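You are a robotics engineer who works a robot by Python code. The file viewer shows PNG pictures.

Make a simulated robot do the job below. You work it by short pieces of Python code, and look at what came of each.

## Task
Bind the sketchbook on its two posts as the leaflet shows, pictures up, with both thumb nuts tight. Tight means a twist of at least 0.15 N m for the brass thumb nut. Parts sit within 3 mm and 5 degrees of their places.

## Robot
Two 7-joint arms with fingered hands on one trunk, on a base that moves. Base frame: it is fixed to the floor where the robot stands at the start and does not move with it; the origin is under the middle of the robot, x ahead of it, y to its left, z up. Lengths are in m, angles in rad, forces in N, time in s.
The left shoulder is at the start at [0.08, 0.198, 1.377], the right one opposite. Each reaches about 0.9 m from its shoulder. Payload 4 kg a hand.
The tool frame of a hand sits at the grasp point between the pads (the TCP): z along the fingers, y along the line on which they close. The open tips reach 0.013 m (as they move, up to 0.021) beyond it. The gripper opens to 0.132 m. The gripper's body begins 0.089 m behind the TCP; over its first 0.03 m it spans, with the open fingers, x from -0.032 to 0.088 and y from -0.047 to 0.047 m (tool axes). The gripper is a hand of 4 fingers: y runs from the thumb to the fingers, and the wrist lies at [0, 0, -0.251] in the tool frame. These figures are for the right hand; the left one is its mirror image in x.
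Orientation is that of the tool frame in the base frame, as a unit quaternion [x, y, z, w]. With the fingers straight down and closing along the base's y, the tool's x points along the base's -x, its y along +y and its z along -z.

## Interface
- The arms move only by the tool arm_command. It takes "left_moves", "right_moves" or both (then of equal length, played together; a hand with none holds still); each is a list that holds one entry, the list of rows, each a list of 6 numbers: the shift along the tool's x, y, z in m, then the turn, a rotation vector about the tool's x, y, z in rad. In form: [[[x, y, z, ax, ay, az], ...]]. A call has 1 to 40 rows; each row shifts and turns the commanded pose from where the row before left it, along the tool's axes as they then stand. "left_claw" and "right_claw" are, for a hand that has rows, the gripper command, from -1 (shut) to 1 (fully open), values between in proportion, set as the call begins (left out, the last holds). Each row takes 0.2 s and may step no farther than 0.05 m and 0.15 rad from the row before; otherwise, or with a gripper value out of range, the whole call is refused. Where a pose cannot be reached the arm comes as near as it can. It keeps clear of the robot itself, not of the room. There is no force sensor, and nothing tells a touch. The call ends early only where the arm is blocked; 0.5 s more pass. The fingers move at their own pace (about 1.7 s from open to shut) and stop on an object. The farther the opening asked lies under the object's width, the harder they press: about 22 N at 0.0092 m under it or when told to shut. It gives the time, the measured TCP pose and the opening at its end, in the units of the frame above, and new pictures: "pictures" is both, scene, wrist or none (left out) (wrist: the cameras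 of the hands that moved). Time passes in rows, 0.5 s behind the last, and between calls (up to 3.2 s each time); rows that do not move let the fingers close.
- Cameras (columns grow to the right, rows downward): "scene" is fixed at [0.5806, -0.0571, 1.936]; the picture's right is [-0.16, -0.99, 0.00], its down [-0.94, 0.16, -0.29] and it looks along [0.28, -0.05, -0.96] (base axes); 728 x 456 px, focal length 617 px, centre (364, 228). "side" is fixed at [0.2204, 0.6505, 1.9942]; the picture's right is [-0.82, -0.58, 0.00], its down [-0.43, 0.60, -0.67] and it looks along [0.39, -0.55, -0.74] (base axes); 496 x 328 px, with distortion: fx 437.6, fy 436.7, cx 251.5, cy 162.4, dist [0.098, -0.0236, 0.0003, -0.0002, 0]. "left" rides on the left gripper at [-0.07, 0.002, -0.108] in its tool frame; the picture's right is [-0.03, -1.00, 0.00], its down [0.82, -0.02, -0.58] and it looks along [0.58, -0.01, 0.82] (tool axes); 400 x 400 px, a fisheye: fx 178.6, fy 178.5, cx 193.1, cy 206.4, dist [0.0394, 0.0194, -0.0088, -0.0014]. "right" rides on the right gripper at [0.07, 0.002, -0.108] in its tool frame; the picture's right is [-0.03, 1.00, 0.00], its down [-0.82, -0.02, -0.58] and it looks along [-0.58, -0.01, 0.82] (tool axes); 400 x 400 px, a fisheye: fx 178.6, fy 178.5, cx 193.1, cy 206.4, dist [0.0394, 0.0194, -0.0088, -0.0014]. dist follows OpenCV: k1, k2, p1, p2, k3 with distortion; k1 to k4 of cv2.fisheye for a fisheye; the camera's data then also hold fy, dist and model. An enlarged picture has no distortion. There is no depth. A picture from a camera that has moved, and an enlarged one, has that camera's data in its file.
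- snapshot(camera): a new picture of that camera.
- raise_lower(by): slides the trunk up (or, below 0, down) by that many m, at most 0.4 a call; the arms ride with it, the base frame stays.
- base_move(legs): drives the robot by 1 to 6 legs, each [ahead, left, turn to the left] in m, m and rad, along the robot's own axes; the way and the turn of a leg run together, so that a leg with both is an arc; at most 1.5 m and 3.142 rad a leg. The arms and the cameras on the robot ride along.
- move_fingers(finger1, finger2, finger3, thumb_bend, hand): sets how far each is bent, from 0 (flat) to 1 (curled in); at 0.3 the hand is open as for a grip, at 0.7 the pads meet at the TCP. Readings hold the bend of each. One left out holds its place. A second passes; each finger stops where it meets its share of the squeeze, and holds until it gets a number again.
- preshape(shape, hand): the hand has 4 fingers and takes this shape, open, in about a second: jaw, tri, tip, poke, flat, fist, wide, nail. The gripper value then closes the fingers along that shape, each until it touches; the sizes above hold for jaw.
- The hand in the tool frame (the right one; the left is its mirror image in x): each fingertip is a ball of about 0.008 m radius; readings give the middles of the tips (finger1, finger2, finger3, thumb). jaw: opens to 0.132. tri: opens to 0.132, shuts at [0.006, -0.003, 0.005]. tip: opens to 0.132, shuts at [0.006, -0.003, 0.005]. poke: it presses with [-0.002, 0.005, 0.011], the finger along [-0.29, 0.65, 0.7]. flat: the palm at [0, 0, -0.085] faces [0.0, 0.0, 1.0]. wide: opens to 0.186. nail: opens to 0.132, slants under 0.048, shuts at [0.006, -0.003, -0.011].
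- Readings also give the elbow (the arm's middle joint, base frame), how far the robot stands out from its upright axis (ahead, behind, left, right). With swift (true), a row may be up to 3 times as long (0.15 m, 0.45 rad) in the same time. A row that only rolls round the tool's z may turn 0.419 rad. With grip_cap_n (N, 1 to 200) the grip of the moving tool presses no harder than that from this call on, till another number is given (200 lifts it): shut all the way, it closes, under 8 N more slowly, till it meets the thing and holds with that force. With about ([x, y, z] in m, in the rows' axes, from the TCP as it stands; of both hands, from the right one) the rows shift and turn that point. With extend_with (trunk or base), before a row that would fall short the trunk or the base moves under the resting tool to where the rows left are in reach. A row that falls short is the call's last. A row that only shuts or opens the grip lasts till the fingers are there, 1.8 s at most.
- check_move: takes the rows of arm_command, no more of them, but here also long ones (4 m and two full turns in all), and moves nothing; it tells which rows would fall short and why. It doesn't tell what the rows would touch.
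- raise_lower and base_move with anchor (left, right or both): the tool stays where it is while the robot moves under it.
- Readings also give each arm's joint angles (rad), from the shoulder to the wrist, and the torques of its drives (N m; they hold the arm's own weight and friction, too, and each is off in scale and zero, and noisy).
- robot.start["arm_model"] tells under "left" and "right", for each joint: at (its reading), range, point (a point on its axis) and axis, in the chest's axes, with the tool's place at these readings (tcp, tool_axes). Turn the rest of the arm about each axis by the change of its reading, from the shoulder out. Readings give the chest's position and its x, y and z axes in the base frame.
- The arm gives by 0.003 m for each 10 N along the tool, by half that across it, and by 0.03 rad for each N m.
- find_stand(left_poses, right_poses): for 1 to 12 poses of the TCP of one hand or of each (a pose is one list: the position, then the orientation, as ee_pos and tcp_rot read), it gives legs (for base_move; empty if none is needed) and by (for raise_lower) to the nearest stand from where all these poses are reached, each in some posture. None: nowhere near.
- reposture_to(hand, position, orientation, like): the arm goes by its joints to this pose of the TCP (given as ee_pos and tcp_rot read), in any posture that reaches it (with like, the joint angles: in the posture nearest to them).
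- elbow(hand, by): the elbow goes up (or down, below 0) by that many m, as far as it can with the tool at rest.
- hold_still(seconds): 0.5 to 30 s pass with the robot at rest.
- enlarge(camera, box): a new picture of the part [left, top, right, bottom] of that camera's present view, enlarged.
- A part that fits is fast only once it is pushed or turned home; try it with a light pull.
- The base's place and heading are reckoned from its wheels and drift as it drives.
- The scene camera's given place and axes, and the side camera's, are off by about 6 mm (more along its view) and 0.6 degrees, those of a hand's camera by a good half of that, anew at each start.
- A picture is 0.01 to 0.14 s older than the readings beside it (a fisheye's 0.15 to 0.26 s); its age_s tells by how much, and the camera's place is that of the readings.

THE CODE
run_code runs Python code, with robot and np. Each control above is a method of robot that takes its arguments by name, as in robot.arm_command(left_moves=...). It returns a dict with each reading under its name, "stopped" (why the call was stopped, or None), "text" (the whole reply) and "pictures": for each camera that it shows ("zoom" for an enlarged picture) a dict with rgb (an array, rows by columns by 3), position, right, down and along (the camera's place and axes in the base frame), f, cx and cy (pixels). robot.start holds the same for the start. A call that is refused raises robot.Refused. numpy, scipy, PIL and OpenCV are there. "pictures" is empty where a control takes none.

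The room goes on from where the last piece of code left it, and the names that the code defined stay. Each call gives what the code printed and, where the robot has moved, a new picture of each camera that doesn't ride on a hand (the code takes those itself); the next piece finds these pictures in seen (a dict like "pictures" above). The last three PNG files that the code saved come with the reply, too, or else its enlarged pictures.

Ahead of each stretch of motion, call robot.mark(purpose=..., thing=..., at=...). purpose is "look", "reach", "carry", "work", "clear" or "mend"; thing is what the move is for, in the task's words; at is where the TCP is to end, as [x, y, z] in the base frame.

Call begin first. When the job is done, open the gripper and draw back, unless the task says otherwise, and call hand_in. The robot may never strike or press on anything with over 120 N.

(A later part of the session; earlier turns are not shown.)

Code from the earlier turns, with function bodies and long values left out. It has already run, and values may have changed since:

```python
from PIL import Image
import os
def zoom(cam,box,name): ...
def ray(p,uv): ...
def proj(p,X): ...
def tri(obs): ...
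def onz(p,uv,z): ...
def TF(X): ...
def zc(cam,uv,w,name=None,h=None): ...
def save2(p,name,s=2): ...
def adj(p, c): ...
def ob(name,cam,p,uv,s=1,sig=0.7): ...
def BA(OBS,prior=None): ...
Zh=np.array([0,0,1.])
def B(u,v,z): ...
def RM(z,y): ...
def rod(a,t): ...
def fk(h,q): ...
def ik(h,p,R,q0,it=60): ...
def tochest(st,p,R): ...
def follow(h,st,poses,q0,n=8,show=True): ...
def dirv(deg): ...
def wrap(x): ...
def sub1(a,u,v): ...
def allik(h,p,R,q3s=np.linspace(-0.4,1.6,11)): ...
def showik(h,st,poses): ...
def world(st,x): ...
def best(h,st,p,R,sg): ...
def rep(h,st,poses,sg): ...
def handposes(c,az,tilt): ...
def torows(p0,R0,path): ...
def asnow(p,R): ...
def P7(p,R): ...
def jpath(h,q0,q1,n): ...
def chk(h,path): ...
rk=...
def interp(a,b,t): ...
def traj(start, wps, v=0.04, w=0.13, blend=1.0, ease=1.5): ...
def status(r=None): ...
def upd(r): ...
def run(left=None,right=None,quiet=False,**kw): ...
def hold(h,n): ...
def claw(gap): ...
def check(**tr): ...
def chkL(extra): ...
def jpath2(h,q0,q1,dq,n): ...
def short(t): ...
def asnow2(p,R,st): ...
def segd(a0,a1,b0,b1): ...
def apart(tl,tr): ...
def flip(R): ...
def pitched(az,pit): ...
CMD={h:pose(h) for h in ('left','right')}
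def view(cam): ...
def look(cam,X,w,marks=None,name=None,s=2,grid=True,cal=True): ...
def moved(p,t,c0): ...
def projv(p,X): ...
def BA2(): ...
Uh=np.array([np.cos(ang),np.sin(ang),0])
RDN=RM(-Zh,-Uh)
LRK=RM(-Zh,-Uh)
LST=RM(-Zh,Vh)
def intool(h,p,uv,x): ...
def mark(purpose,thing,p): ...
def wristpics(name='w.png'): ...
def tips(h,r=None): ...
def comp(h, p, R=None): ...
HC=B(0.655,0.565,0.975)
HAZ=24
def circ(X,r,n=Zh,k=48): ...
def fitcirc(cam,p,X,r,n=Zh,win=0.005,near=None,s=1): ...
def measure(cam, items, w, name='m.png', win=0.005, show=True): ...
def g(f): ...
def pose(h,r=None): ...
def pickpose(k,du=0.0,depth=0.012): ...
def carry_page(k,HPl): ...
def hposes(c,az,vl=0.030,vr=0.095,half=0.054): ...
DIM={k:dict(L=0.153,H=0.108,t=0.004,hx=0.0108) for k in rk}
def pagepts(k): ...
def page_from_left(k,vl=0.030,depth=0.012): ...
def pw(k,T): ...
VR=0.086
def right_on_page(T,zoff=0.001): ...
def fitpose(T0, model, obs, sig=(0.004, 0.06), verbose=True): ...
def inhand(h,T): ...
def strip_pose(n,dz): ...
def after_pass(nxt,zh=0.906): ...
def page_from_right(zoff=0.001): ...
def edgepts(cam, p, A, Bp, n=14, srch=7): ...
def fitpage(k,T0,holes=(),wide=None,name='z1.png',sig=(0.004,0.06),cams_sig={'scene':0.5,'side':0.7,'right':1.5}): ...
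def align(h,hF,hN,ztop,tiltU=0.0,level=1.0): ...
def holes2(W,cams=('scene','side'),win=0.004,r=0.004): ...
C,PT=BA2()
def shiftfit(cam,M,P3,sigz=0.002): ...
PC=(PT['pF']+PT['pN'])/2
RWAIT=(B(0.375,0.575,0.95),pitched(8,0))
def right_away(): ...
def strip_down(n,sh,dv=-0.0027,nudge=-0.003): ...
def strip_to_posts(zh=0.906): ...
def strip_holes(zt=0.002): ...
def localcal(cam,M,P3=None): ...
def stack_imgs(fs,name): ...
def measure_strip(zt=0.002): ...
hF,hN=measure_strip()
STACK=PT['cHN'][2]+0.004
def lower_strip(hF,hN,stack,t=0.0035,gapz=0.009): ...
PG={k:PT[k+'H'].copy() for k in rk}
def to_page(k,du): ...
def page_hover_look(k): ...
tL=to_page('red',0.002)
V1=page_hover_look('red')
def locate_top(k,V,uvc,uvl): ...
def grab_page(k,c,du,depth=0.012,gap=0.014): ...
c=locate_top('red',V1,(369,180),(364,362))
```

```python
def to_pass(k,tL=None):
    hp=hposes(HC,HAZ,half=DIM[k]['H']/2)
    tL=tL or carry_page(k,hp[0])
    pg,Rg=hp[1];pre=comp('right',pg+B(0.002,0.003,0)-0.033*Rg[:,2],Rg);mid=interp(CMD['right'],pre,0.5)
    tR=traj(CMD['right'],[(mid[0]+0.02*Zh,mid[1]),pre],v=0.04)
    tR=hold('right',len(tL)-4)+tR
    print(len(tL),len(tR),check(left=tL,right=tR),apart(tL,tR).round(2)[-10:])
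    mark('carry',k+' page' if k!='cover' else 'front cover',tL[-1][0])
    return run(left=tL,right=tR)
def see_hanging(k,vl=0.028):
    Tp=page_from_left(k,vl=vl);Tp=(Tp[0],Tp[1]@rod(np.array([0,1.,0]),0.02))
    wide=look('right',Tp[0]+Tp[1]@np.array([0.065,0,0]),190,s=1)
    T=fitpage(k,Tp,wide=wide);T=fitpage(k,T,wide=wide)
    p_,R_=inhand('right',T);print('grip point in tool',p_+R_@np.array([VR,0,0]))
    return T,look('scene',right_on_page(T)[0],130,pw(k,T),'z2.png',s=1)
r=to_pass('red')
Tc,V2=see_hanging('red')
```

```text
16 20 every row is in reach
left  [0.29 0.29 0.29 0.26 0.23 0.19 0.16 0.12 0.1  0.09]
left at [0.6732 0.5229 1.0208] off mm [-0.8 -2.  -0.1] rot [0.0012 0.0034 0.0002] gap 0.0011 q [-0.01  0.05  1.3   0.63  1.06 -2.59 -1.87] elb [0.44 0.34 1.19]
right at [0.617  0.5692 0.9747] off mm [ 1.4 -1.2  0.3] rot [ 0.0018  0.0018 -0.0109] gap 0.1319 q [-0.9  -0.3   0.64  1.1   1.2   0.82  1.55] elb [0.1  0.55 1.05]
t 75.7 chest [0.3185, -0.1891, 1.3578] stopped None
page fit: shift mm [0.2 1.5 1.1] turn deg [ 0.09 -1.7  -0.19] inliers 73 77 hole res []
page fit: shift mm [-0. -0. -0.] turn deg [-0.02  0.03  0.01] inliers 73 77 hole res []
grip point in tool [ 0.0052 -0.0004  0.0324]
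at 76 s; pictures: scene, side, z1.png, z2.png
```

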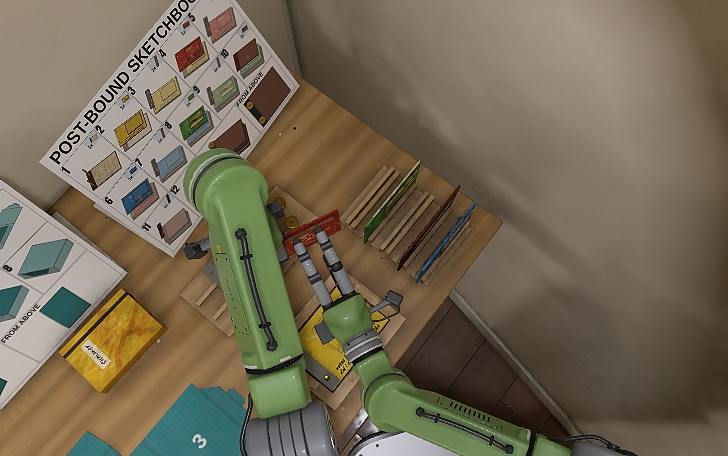

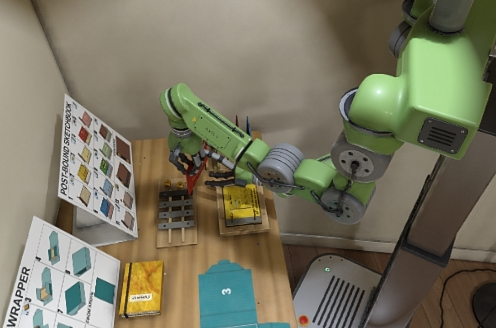

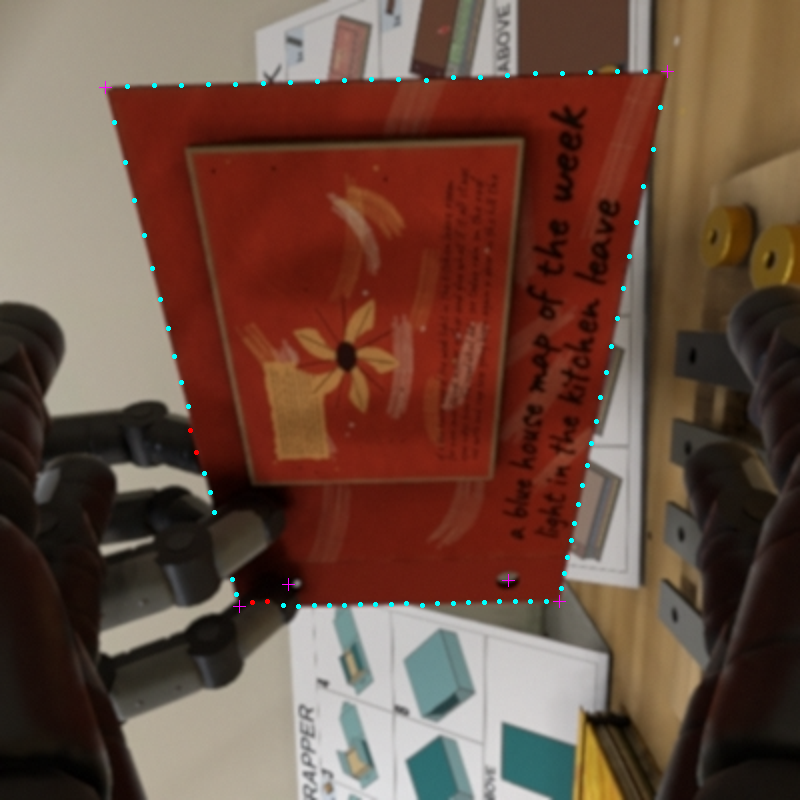

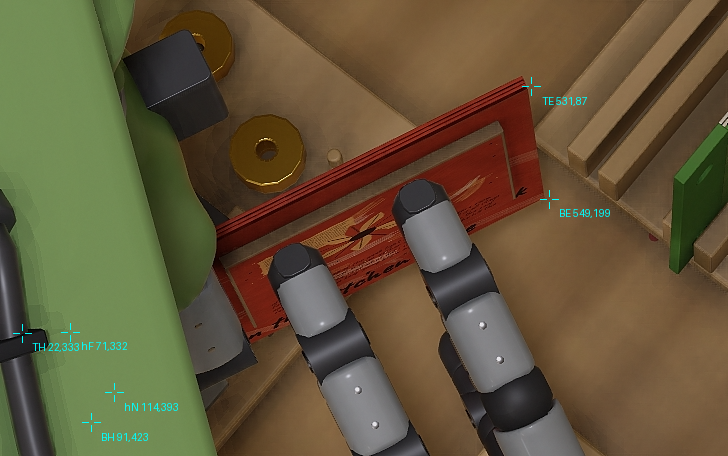

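```python
def take(k,T,zoff=0.0012):
    pg,Rg=right_on_page(T,zoff+0.001);nm=k+' page' if k!='cover' else 'front cover'
    mark('reach',nm,pg)
    run(right=traj(CMD['right'],[comp('right',pg,Rg)],v=0.012,w=0.03),quiet=True)
    T=fitpage(k,T);p_,R_=inhand('right',T);g=p_+R_@np.array([VR,0,0]);print('grip point in tool',g)
    assert abs(g[1])<0.005 and abs(g[2]-zoff)<0.004
    p0,R0=CMD['right']
    r=run(right=[(p0+R0@np.array([0,g[1],g[2]-zoff]),R0)]*4,right_claw=-1.0,grip_cap_n=10)
    T=fitpage(k,T);p_,R_=inhand('right',T);print('held at',p_+R_@np.array([VR,0.054,0]),p_+R_@np.array([VR,-0.054,0]),r['right_fingertips'])
    return T
T=take('red',Tc)
```

```text
page fit: shift mm [ 0.4  1.  -1.6] turn deg [ 0.42  0.33 -0.02] inliers 73 76 hole res []
grip point in tool [0.0017 0.0012 0.0045]
left at [0.6731 0.5229 1.0207] off mm [-0.9 -1.9 -0.2] rot [0.0012 0.0034 0.0002] gap 0.0011 q [-0.01  0.04  1.3   0.63  1.06 -2.59 -1.87] elb [0.44 0.34 1.19]
right at [0.6454 0.588  0.9724] off mm [ 1.3 -0.9 -1.2] rot [ 0.0025  0.0003 -0.0051] gap 0.1067 q [-0.84 -0.19  0.59  1.03  1.18  0.76  1.61] elb [0.12 0.55 1.05]
t 78.4 chest [0.3185, -0.1891, 1.3578] stopped None
page fit: shift mm [-0.9 -0.2 -0.6] turn deg [-0.07 -0.26 -0.11] inliers 69 75 hole res []
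held at [ 0.0004 -0.0543 -0.0015] [ 0.0008  0.0537 -0.0009] [[0.0176, 0.0597, 0.0048], [-0.0183, 0.0587, 0.0049], [-0.0182, -0.0619, 0.0052], [0.0179, -0.0619, 0.0048]]
at 78 s; pictures: scene, side, z1.png
```

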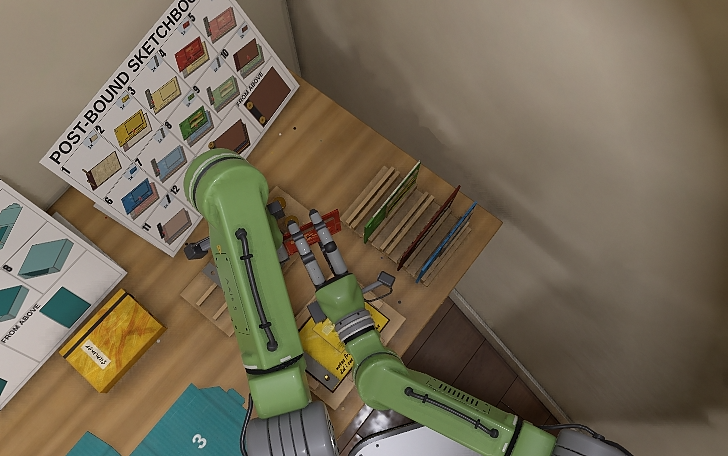

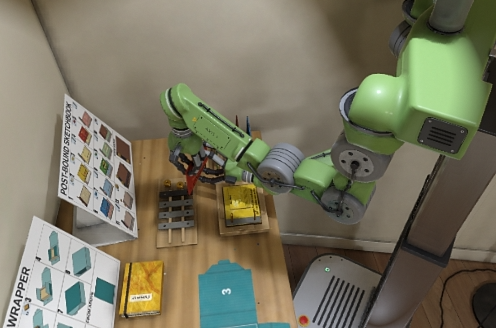

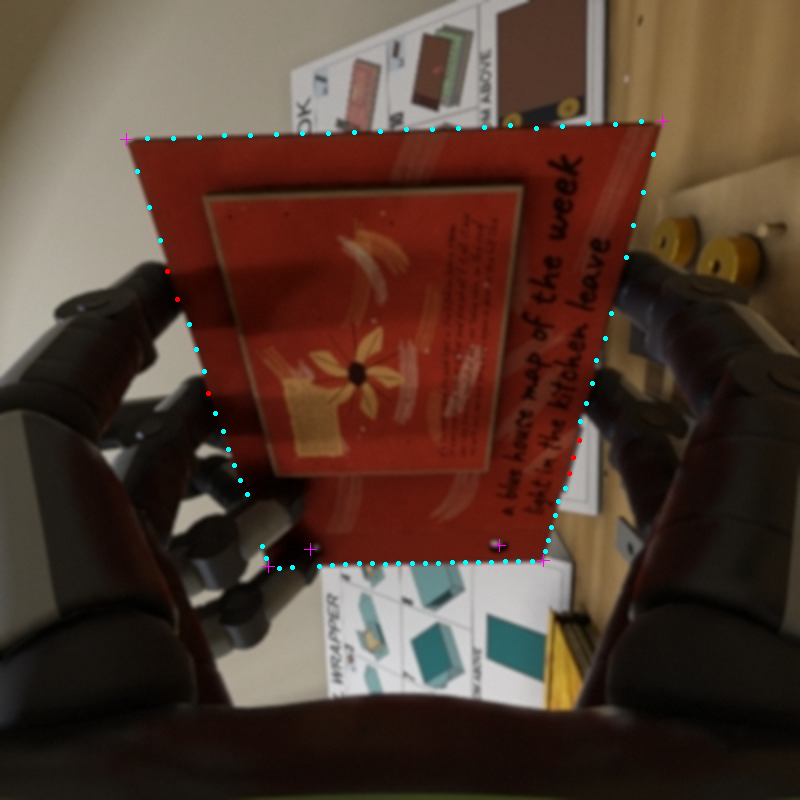

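```python
def lay(k,nxt,gap=0.027,zh=0.902):
    tL,tR=after_pass(nxt,zh);print(len(tL),len(tR),check(left=tL,right=tR),apart(tL,tR).round(2)[-8:])
    mark('carry',k+' page' if k!='cover' else 'front cover',tR[-1][0])
    r=run(left=tL,right=tR,left_claw=claw(gap));print(r['right_fingertips'])
    T=fitpage(k,page_from_right(-0.001));print('page axes',TF(T[1][:,0]),TF(T[1][:,1]))
    W=pw(k,T);W={n:W[n]+B(0,-0.001,-0.002) for n in('hF','hN')}
    return T,holes2(W,win=0.005)
T,H=lay('red',comp('left',*strip_pose('g2',0.04)))
```

```text
22 26 every row is in reach
left  [0.21 0.22 0.22 0.23 0.23 0.24 0.24 0.24]
left at [0.7545 0.446  0.8811] off mm [-1.  -3.   0.7] rot [-0.0063  0.0005  0.0016] gap 0.0277 q [ 0.21  0.19  1.05  0.33  0.62 -1.9  -0.54] elb [0.47 0.32 1.17]
right at [0.5238 0.5185 0.9036] off mm [ 0.7 -2.1  0.4] rot [-0.0021  0.0046  0.0024] gap 0.095 q [-0.71 -0.07  1.34  0.35  2.48  1.99 -0.56] elb [0.22 0.54 1.17]
t 85.1 chest [0.3187, -0.1895, 1.3586] stopped None
[[0.0178, 0.0536, 0.0051], [-0.0183, 0.0535, 0.0046], [-0.0173, -0.0554, 0.0046], [0.0171, -0.0589, 0.0062]]
page fit: shift mm [ 0.5  0.9 -0.8] turn deg [ 1.28  0.77 -0.82] inliers 49 57 hole res []
page axes [-0.0218  0.9997 -0.0093] [0.9996 0.0219 0.0176]
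hF off mm [-1.28 -0.45 18.47] [0.0006, 0.0006]
hN off mm [2.52 0.28 1.11] [0.0003, 0.0003]
at 85 s; pictures: scene, side, z1.png, m.png
```

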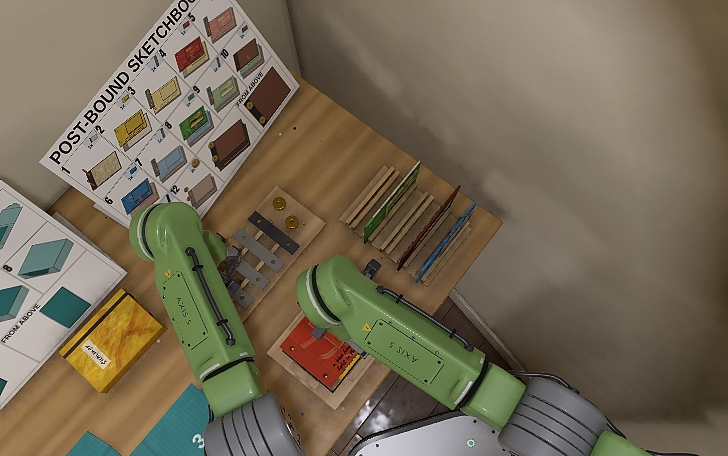

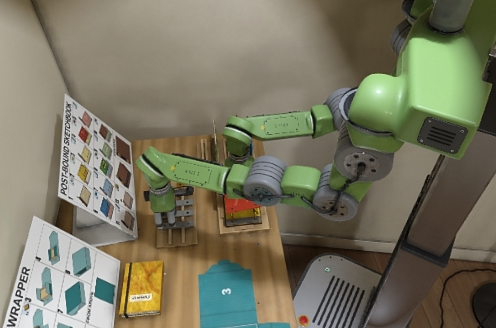

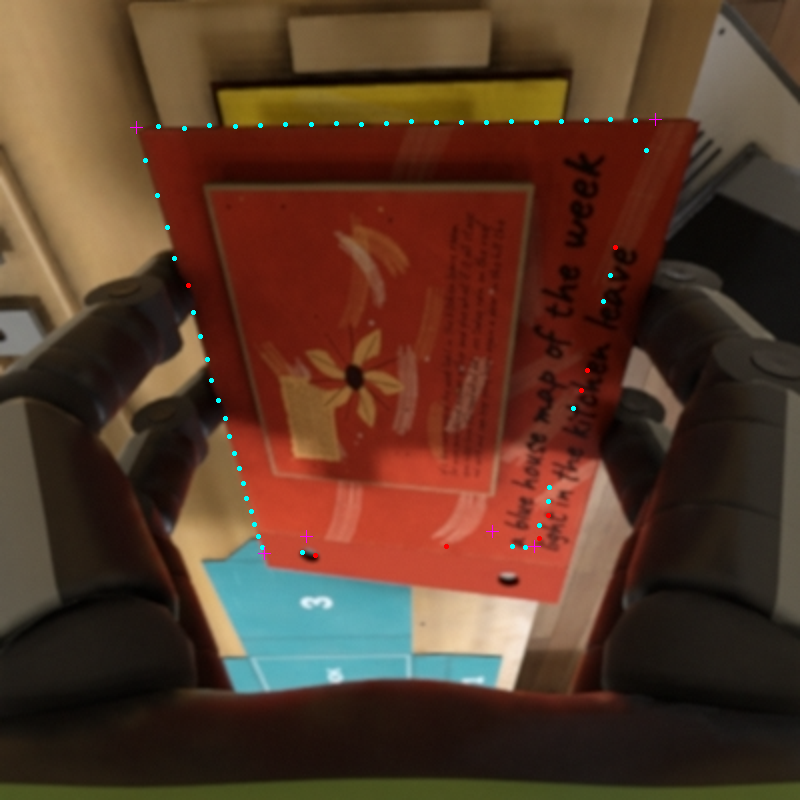

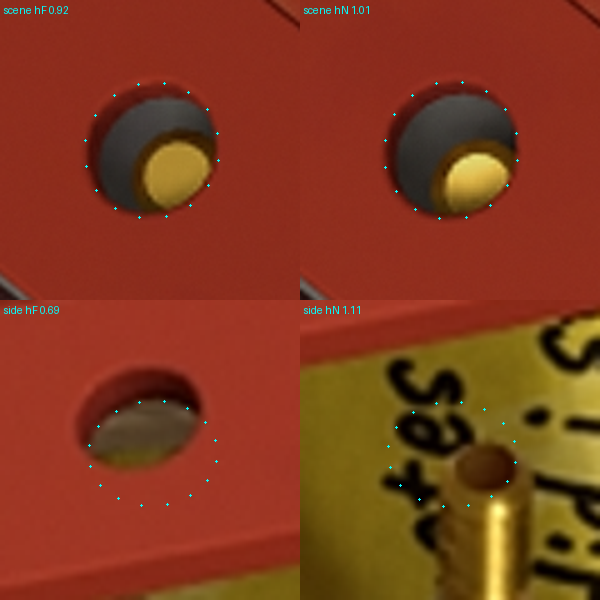

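```python
p,R=pose('right');T0=page_from_right(-0.012);T0=(T0[0],T0[1]@rod(np.array([1.,0,0]),-0.17))
wide=look('right',page_from_right(-0.001)[0]+T0[1]@np.array([0.075,0,0]),230,s=1)
m=pagepts('red')
T0=fitpose(T0,m,[('right',wide,'TE',(137,129),2,1),('right',wide,'BE',(697,121),2,1),('right',wide,'BH',(557,603),2,1),('right',wide,'TH',(267,565),2,1)],sig=(0.02,0.3))
T=fitpage('red',T0,wide=wide);p_,R_=inhand('right',T);print('held at',[(p_+R_@np.array([VR+dx,y,0])).round(4) for y in(0.054,-0.054) for dx in(-0.018,0.018)])
print('page axes',TF(T[1][:,0]),TF(T[1][:,1]),[TF(x) for x in pw('red',T).values()])
V3=look('side',PC+B(0,0.02,0.01),90,pw('red',T),'z3.png')
```

```text
shift mm [-1.4  1.9  2. ] turn deg [1.   2.77 0.74] res [ 0.   0.1  0.1 -0.2 -0.7  0.1  0.4  0.2]
page fit: shift mm [-0.4  0.3  0.5] turn deg [0.19 0.07 0.02] inliers 75 79 hole res []
held at [array([-0.0165, -0.052 , -0.003 ]), array([ 0.0194, -0.0522, -0.0012]), array([-0.0152,  0.0548, -0.0191]), array([ 0.0208,  0.0546, -0.0172])]
page axes [-0.0025  0.9989 -0.0467] [ 0.9882 -0.0046 -0.153 ] [array([0.5764, 0.4237, 0.912 ]), array([0.4697, 0.4242, 0.9285]), array([0.5761, 0.5766, 0.9048]), array([0.4693, 0.5771, 0.9213]), array([0.5586, 0.4346, 0.9142]), array([0.4875, 0.4349, 0.9252])]
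at 85 s; pictures: z1.png, z3.png
```

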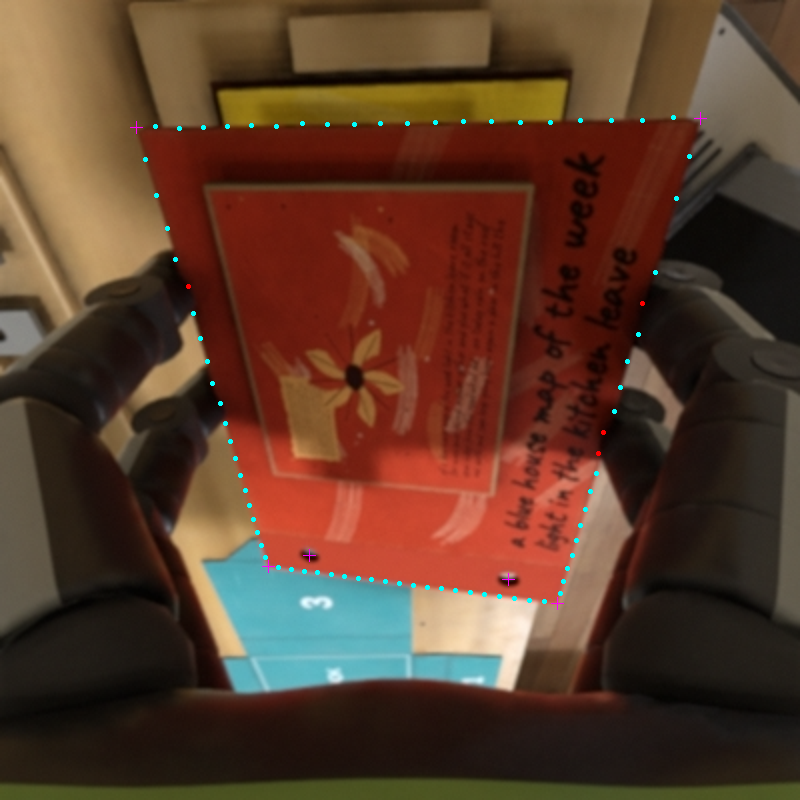

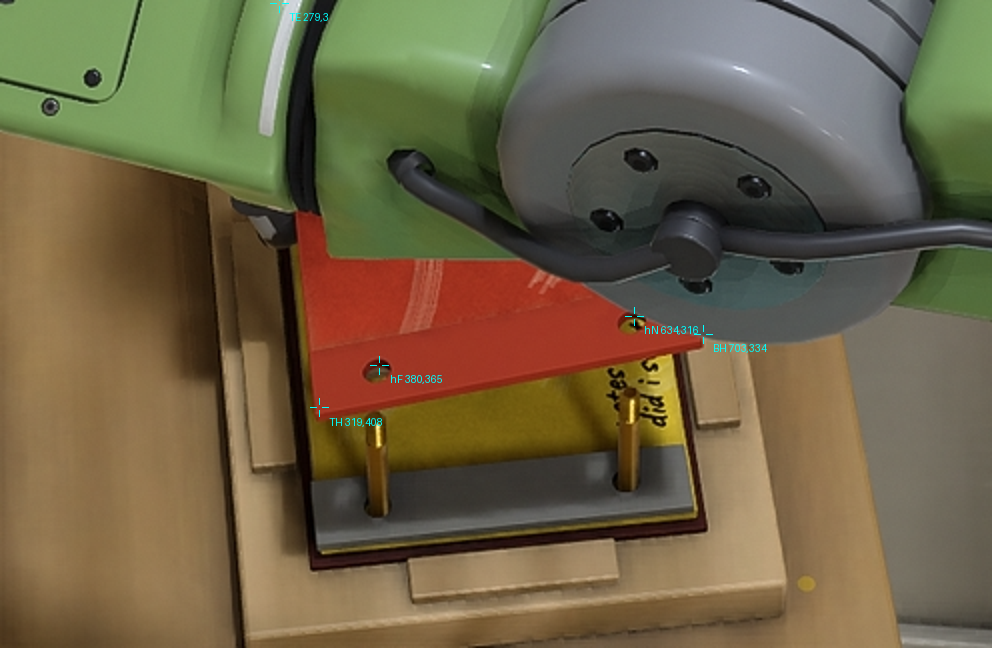

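```python
def holesT(k,T,win=0.005):
    W=pw(k,T);n_=T[1][:,2];cams=('scene','side')
    Ms={c:measure(c,{n:(W[n]+B(0,-0.001,-0.001),0.004,n_) for n in('hF','hN')},{'scene':60,'side':50}[c],'m_%s.png'%c,win=win) for c in cams}
    stack_imgs(['m_scene.png','m_side.png'],'m.png');H={}
    for n in('hF','hN'):
        X,e=tri([(adj(Ms[c][n][0],C[c]),Ms[c][n][1]) for c in cams]);H[n]=X;print(n,'off mm',(TF(X-PT['p'+n[1]])*1000).round(2),e,'vs hand cam',(TF(X-W[n])*1000).round(1))
    return H
H=holesT('red',T)
def tiltU(T):
    x=T[1][:,0];a_=np.arcsin(x[2]);return a_ if (rod(Uh,a_)@x)[2]**2<(rod(Uh,-a_)@x)[2]**2 else -a_
assert abs(np.linalg.norm(H['hF']-H['hN'])-0.0722)<0.001
tg=align('right',H['hF'],H['hN'],PC[2]+0.004+0.004,tiltU(T))
tR=traj(CMD['right'],[tg],v=0.006,w=0.04);print(check(right=tR))
mark('carry','red page',tg[0])
p_,R_=inhand('right',T)
r=run(right=tR);print(r['right_fingertips'])
p,R=pose('right');T=fitpage('red',(p+R@p_,R@R_));print('page axes',TF(T[1][:,0]),TF(T[1][:,1]),inhand('right',T)[0])
H=holesT('red',T)
```

```text
hF off mm [-1.09 -0.25 21.63] [0.0001, 0.0001] vs hand cam [ 0.9 -1.1 -1.2]
hN off mm [ 0.08  0.22 32.27] [0.0001, 0.0001] vs hand cam [ 1.  -1.1 -1.5]
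every row is in reach
right 
left at [0.7548 0.4459 0.8809] off mm [-0.7 -3.   0.5] rot [-0.0063  0.0005  0.0016] gap 0.0277 q [ 0.21  0.19  1.04  0.33  0.62 -1.9  -0.55] elb [0.48 0.32 1.17]
right at [0.5263 0.5196 0.8882] off mm [ 1.  -1.6 -0.1] rot [-0.0003  0.0064 -0.0004] gap 0.095 q [-0.74 -0.25  1.36  0.52  2.5   1.81 -0.44] elb [0.18 0.54 1.16]
t 86.7 chest [0.3187, -0.1895, 1.3586] stopped None
[[0.0178, 0.0536, 0.0051], [-0.0183, 0.0535, 0.0046], [-0.0173, -0.0554, 0.0046], [0.0171, -0.0589, 0.0062]]
page fit: shift mm [ 0.8  0.2 -0.2] turn deg [ 0.18  0.17 -0.18] inliers 73 78 hole res []
page axes [-0.0025  1.     -0.0007] [1.     0.0025 0.0004] [-0.0835  0.001  -0.0142]
hF off mm [-0.24  0.62  7.2 ] [0.0, 0.0] vs hand cam [ 0.1 -1.2 -1.1]
hN off mm [-0.08  0.84  7.24] [0.0001, 0.0001] vs hand cam [ 0.1 -0.9 -1. ]
at 87 s; pictures: scene, side, z1.png, m.png
```

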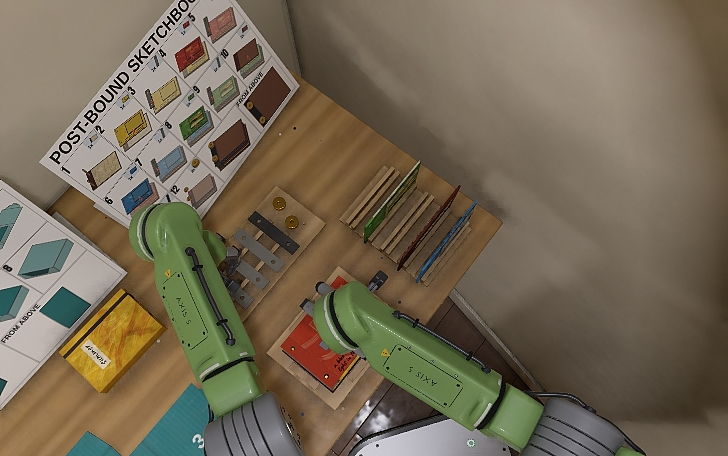

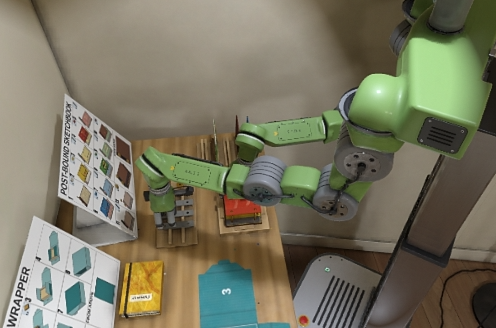

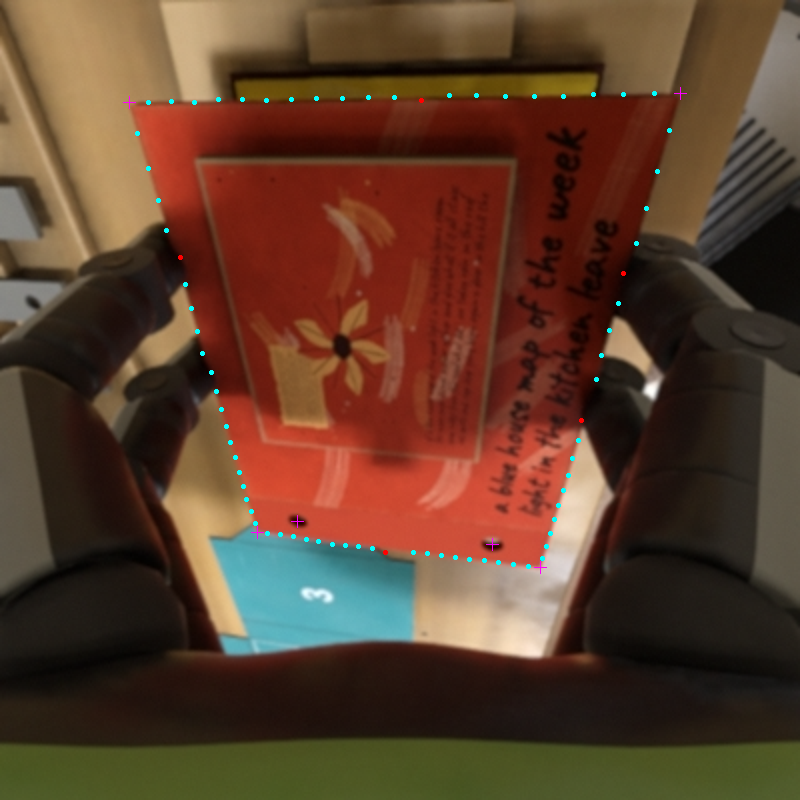

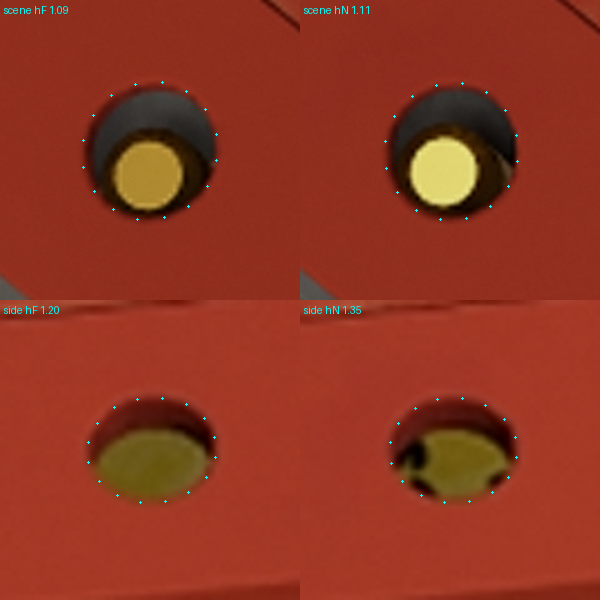

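```python
def lower_page(k,H,floor,stack):
    tg=align('right',H['hF'],H['hN'],PC[2]+0.004+0.0015)
    low=min(t[2] for t in tips('right'))+(tg[0]-CMD['right'][0])[2]-0.0095-0.0015
    down=min(low-floor-0.001,PC[2]+0.0015-stack-0.002);print('down',down,'left to fall',PC[2]+0.0015-down-stack)
    tR=traj(CMD['right'],[(tg[0],tg[1],0.003),(tg[0]-0.006*Zh,tg[1],0.0035),(tg[0]-down*Zh,tg[1],0.008)],ease=1)
    mark('carry',k+' page' if k!='cover' else 'front cover',tR[-1][0])
    r=run(right=tR);print(r['right_fingertips'])
    look('side',PC-0.02*Zh,80,None,'z3.png');look('right',PC+B(0,0.06,-0.02),220,None,'z1.png')
STACK=PT['cHN'][2]+0.0075
lower_page('red',H,PT['cHN'][2]+0.004,STACK)
M=measure('left',{n:(PT[n],0.004) for n in ['g2N','g2F','g3N']},50,'m.png',win=0.006)
sh=shiftfit('left',{n:M[n] for n in ['g2N','g2F']},PT);sh3=shiftfit('left',M,PT)
```

```text
down 0.01707315021612721 left to fall 0.028268570325202358
left at [0.7549 0.4458 0.8807] off mm [-0.5 -3.1  0.3] rot [-0.0063  0.0005  0.0016] gap 0.0277 q [ 0.21  0.19  1.04  0.33  0.62 -1.9  -0.55] elb [0.48 0.32 1.17]
right at [0.5273 0.5186 0.8682] off mm [ 2.1 -1.9 -1.4] rot [-0.0019  0.006  -0.0035] gap 0.095 q [-0.75 -0.24  1.31  0.52  2.53  1.75 -0.41] elb [0.18 0.55 1.15]
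t 88.2 chest [0.3188, -0.1894, 1.3586] stopped None
[[0.0178, 0.0536, 0.0051], [-0.0183, 0.0535, 0.0046], [-0.0173, -0.0554, 0.0046], [0.0171, -0.0589, 0.0062]]
shift mm [ 0.84  0.5  -0.01] res [-3.2 -0.1  3.2  0.1 -0. ]
shift mm [ 0.94  0.46 -0.28] res [-2.8  1.1  3.6 -0.4 -0.8 -0.8 -0.1]
at 88 s; pictures: scene, side, z3.png, z1.png, m.png
```

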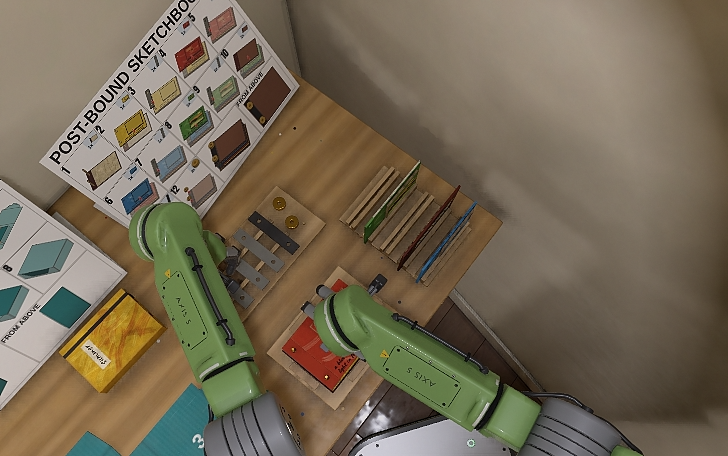

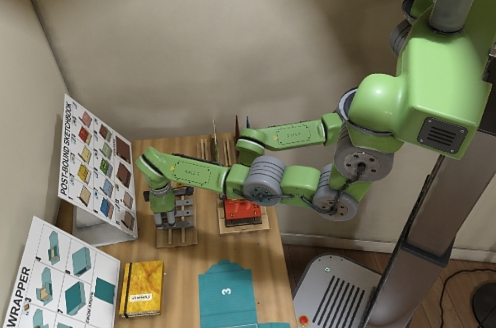

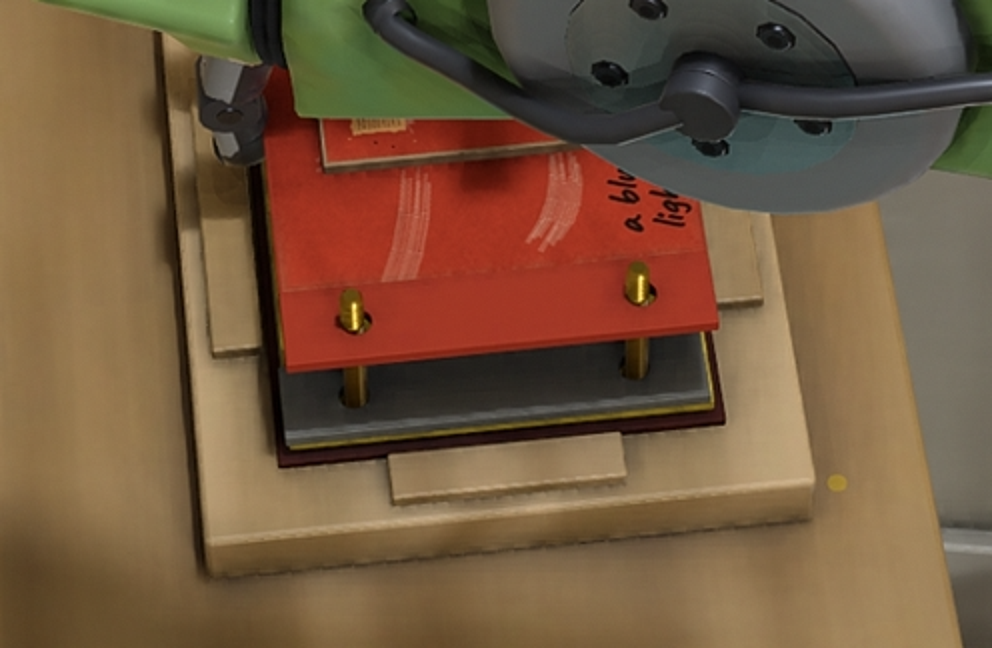

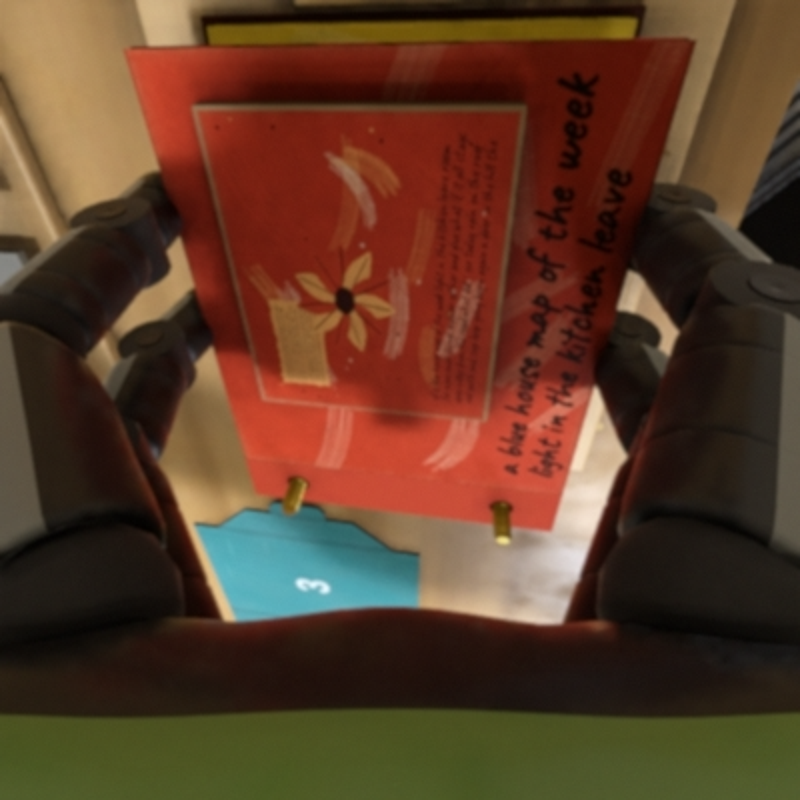

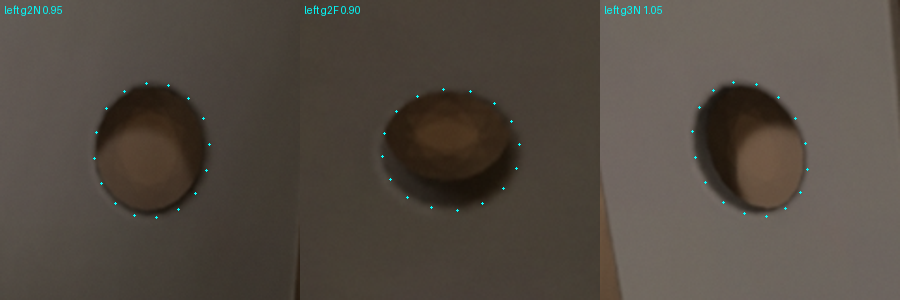

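```python
mark('clear','red page',pose('right')[0])
r=run(right=hold('right',1),right_claw=1.0)
_=look('side',PC-0.02*Zh,80,None,'z3.png');_=look('right',PC+B(0,0.06,-0.02),220,None,'z1.png')
```

```text
left at [0.7548 0.4457 0.8807] off mm [-0.6 -3.2  0.3] rot [-0.0063  0.0005  0.0016] gap 0.0277 q [ 0.21  0.19  1.04  0.33  0.62 -1.9  -0.55] elb [0.48 0.32 1.17]
right at [0.5272 0.5186 0.8686] off mm [ 2.  -1.9 -1. ] rot [-0.0019  0.006  -0.0035] gap 0.1322 q [-0.75 -0.24  1.31  0.52  2.53  1.75 -0.41] elb [0.18 0.55 1.15]
t 89.5 chest [0.3186, -0.1895, 1.3586] stopped None
at 90 s; pictures: scene, side, z3.png, z1.png
```

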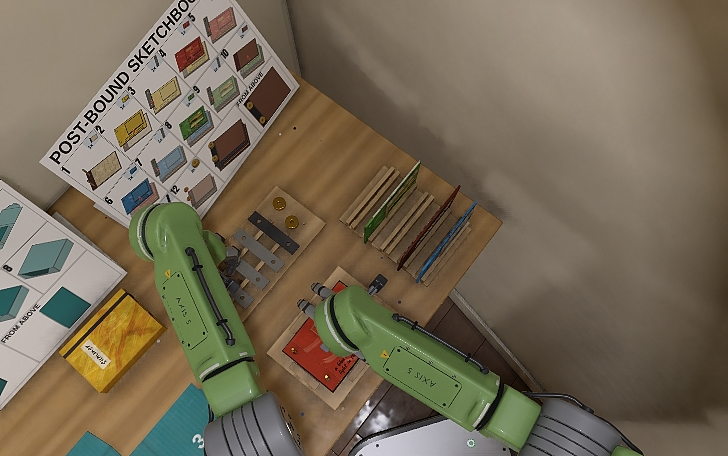

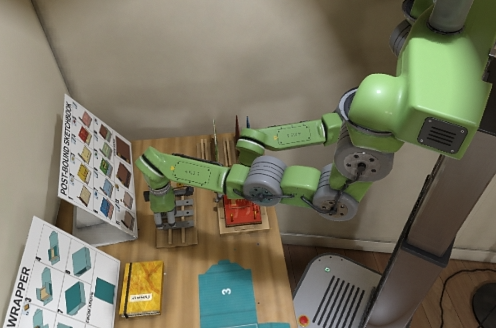

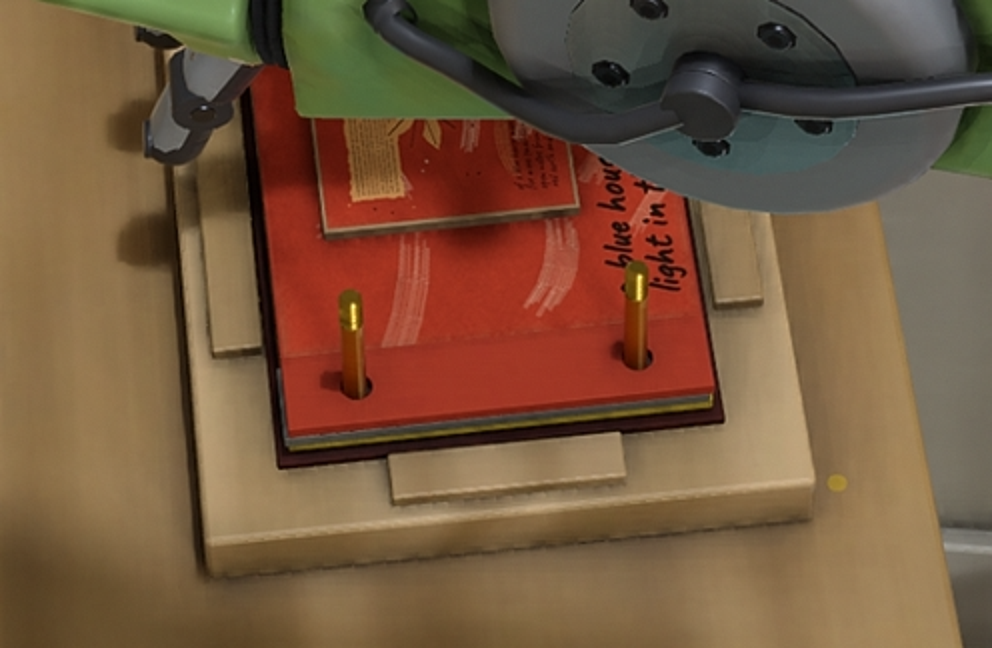

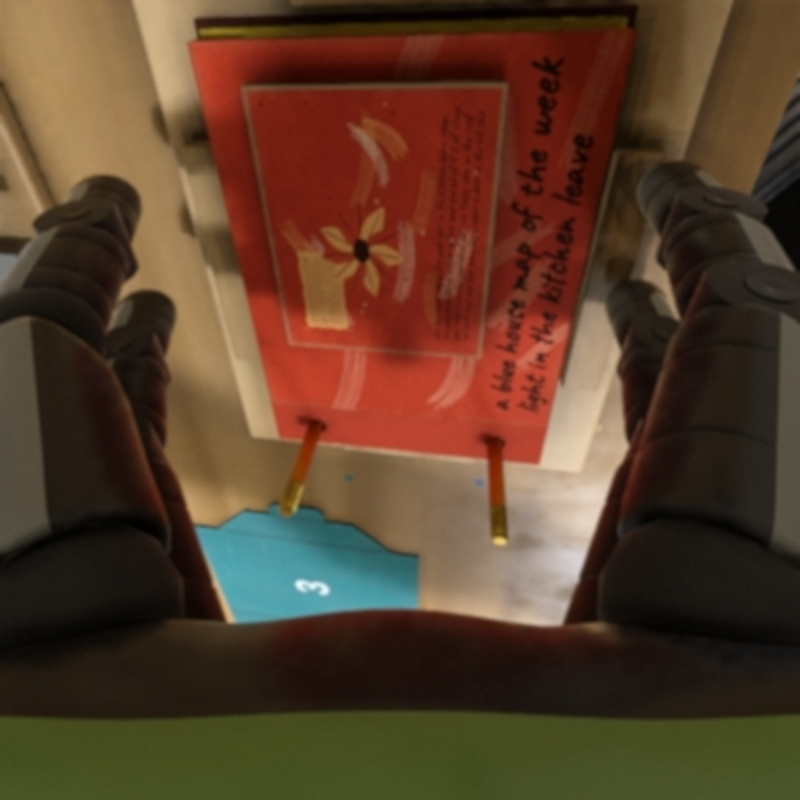

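```python
def reposts(cam='scene',name='m.png'):
    global PC
    Mp=measure(cam,{n:(PT[n],0.002) for n in('pF','pN')},50,name,win=0.002)
    for n in Mp:
        X=onz(adj(Mp[n][0],C[cam]),Mp[n][1],PT[n][2]);print(n,'moved',(TF(X-PT[n])*1000).round(2));PT[n]=X
    PC=(PT['pF']+PT['pN'])/2
PT0={k:v.copy() for k,v in PT.items()}
reposts()
def right_away(n=0):
    p0,R0=CMD['right']
    return hold('right',n)+traj(CMD['right'],[(np.array([p0[0],p0[1],0.91]),interp((p0,R0),(p0,RDN),0.3)[1],0.025),(B(0.49,0.555,0.935),pitched(16,52)),(B(0.43,0.58,0.945),pitched(18,22)),RWAIT],v=0.04,w=0.135)
def fetch_strip(n,sh,what,nm='grey spacer',hold_n=0,**kw):
    tR=right_away(hold_n);tL=strip_down(n,sh,**kw);print(check(left=tL,right=tR))
    mark('reach',nm,tL[-1][0])
    run(left=hold('left',len(tR)-len(tL))+tL,right=tR,right_claw=1.0,quiet=True)
    Va=look('left',pose('left')[0]+B(-0.015,0,0),170,None,s=1)
    mark('carry',nm,pose('left')[0]+0.012*Zh)
    r=run(left=hold('left',1),left_claw=-1.0,grip_cap_n=6,quiet=True);print(TF(pose('left')[0]),r['left_finger_gap'],r['left_fingertips'])
    Vb=look('left',pose('left')[0]+B(-0.015,0,0),170,None,s=1)
    assert 0.017<r['left_finger_gap']<0.023
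    r=run(left=traj(CMD['left'],[(CMD['left'][0]+0.012*Zh,CMD['left'][1])],v=0.006,ease=1));print(r['left_finger_gap'])
    Vc=look('left',pose('left')[0]+B(-0.015,0,0),170,None,s=1)
    Image.fromarray(np.hstack([Va['rgb'],Vb['rgb'],Vc['rgb']])).save('z1.png')
fetch_strip('g2',sh,'red page')
```

```text
pF moved [ 0.38 -0.57  0.  ]
pN moved [ 0.49 -0.03  0.  ]
every row is in reach
left 
[0.755  0.4413 0.8413] 0.0203 [[-0.017, 0.0173, 0.0039], [0.0177, 0.0172, 0.0046], [0.0182, -0.0163, 0.0053], [-0.018, -0.0169, 0.0048]]
left at [0.755  0.4427 0.8546] off mm [-1.  -2.3  0.6] rot [-0.0004 -0.0036  0.0011] gap 0.0203 q [ 0.21  0.22  0.96  0.32  0.57 -1.82 -0.58] elb [0.48 0.32 1.17]
right at [0.3753 0.5743 0.9496] off mm [ 0.3 -0.7 -0.4] rot [-0.0029 -0.001  -0.0096] gap 0.1322 q [-0.92 -0.92  0.31  1.79  0.72  0.66  2.15] elb [-0.13  0.62  1.1 ]
t 95.2 chest [0.3174, -0.1893, 1.359] stopped None
0.0203
at 95 s; pictures: scene, side, m.png, z1.png
```

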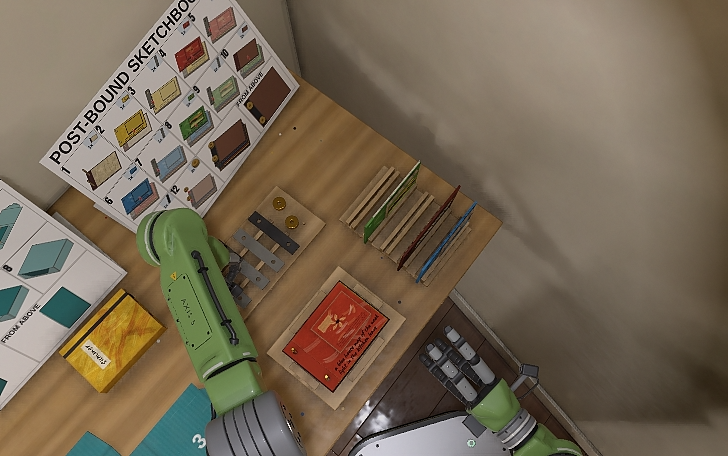

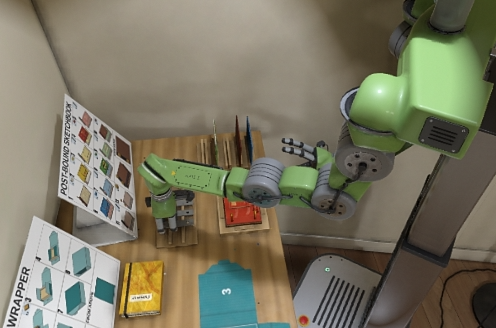

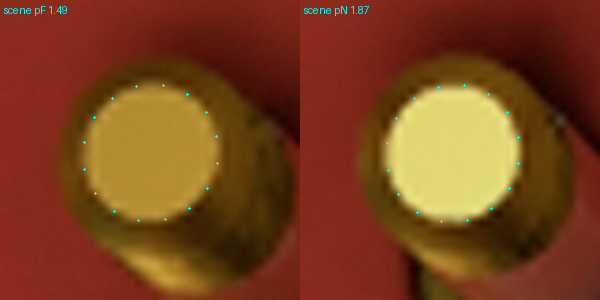

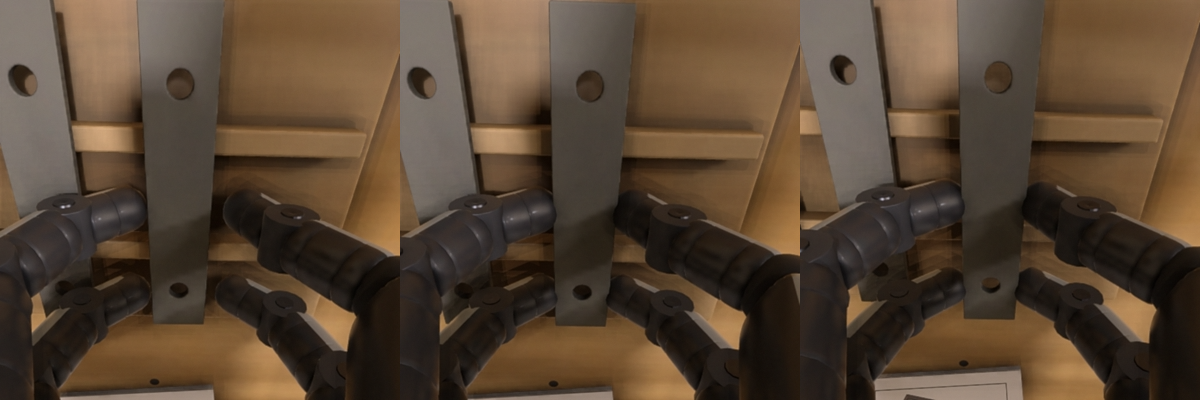

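```python
def strip_over(nm='grey spacer',zh=0.904):
    p0,R0=CMD['left'];end=comp('left',PC+B(0.0212,-0.0006,zh-PC[2]),LST);u,v,z=TF(p0)
    tL=traj(CMD['left'],[(B(u-0.015,v-0.003,0.885),R0,0.02),(B(0.655,(v+2*0.436)/3,0.917),R0),end],v=0.035,ease=2);print(check(left=tL))
    mark('carry',nm,tL[-1][0]);r=run(left=tL);print(r['left_finger_gap'])
    hF,hN=measure_strip()
    look('right',PC+0.005*Zh,50,None,'z2.png')
    return hF,hN
hF,hN=strip_over()
```

```text
every row is in reach
left 
left at [0.5458 0.4343 0.9041] off mm [-1.3 -0.8  0.7] rot [-0.0056 -0.0013 -0.0002] gap 0.0204 q [-0.02 -0.8   1.49  1.05  0.75 -2.15 -0.17] elb [0.3  0.25 1.14]
right at [0.3751 0.5741 0.9498] off mm [ 0.1 -0.9 -0.2] rot [-0.0029 -0.001  -0.0096] gap 0.1322 q [-0.92 -0.95  0.39  1.72  0.68  0.68  2.19] elb [-0.13  0.62  1.11]
t 98.4 chest [0.3173, -0.1899, 1.3637] stopped None
0.0204
local cal [ 0.9 -1.4 -1.3  0.8 -1.   1.3] res [ 0.5 -0.4 -0.4  0.4 -0.  -0.1]
hN off [ 0.21 -0.06 10.76] 0.0003 hF off [ 0.21  0.84 10.65] | by pose [ 1.   0.8 10.5]
at 98 s; pictures: scene, side, m.png, z2.png
```

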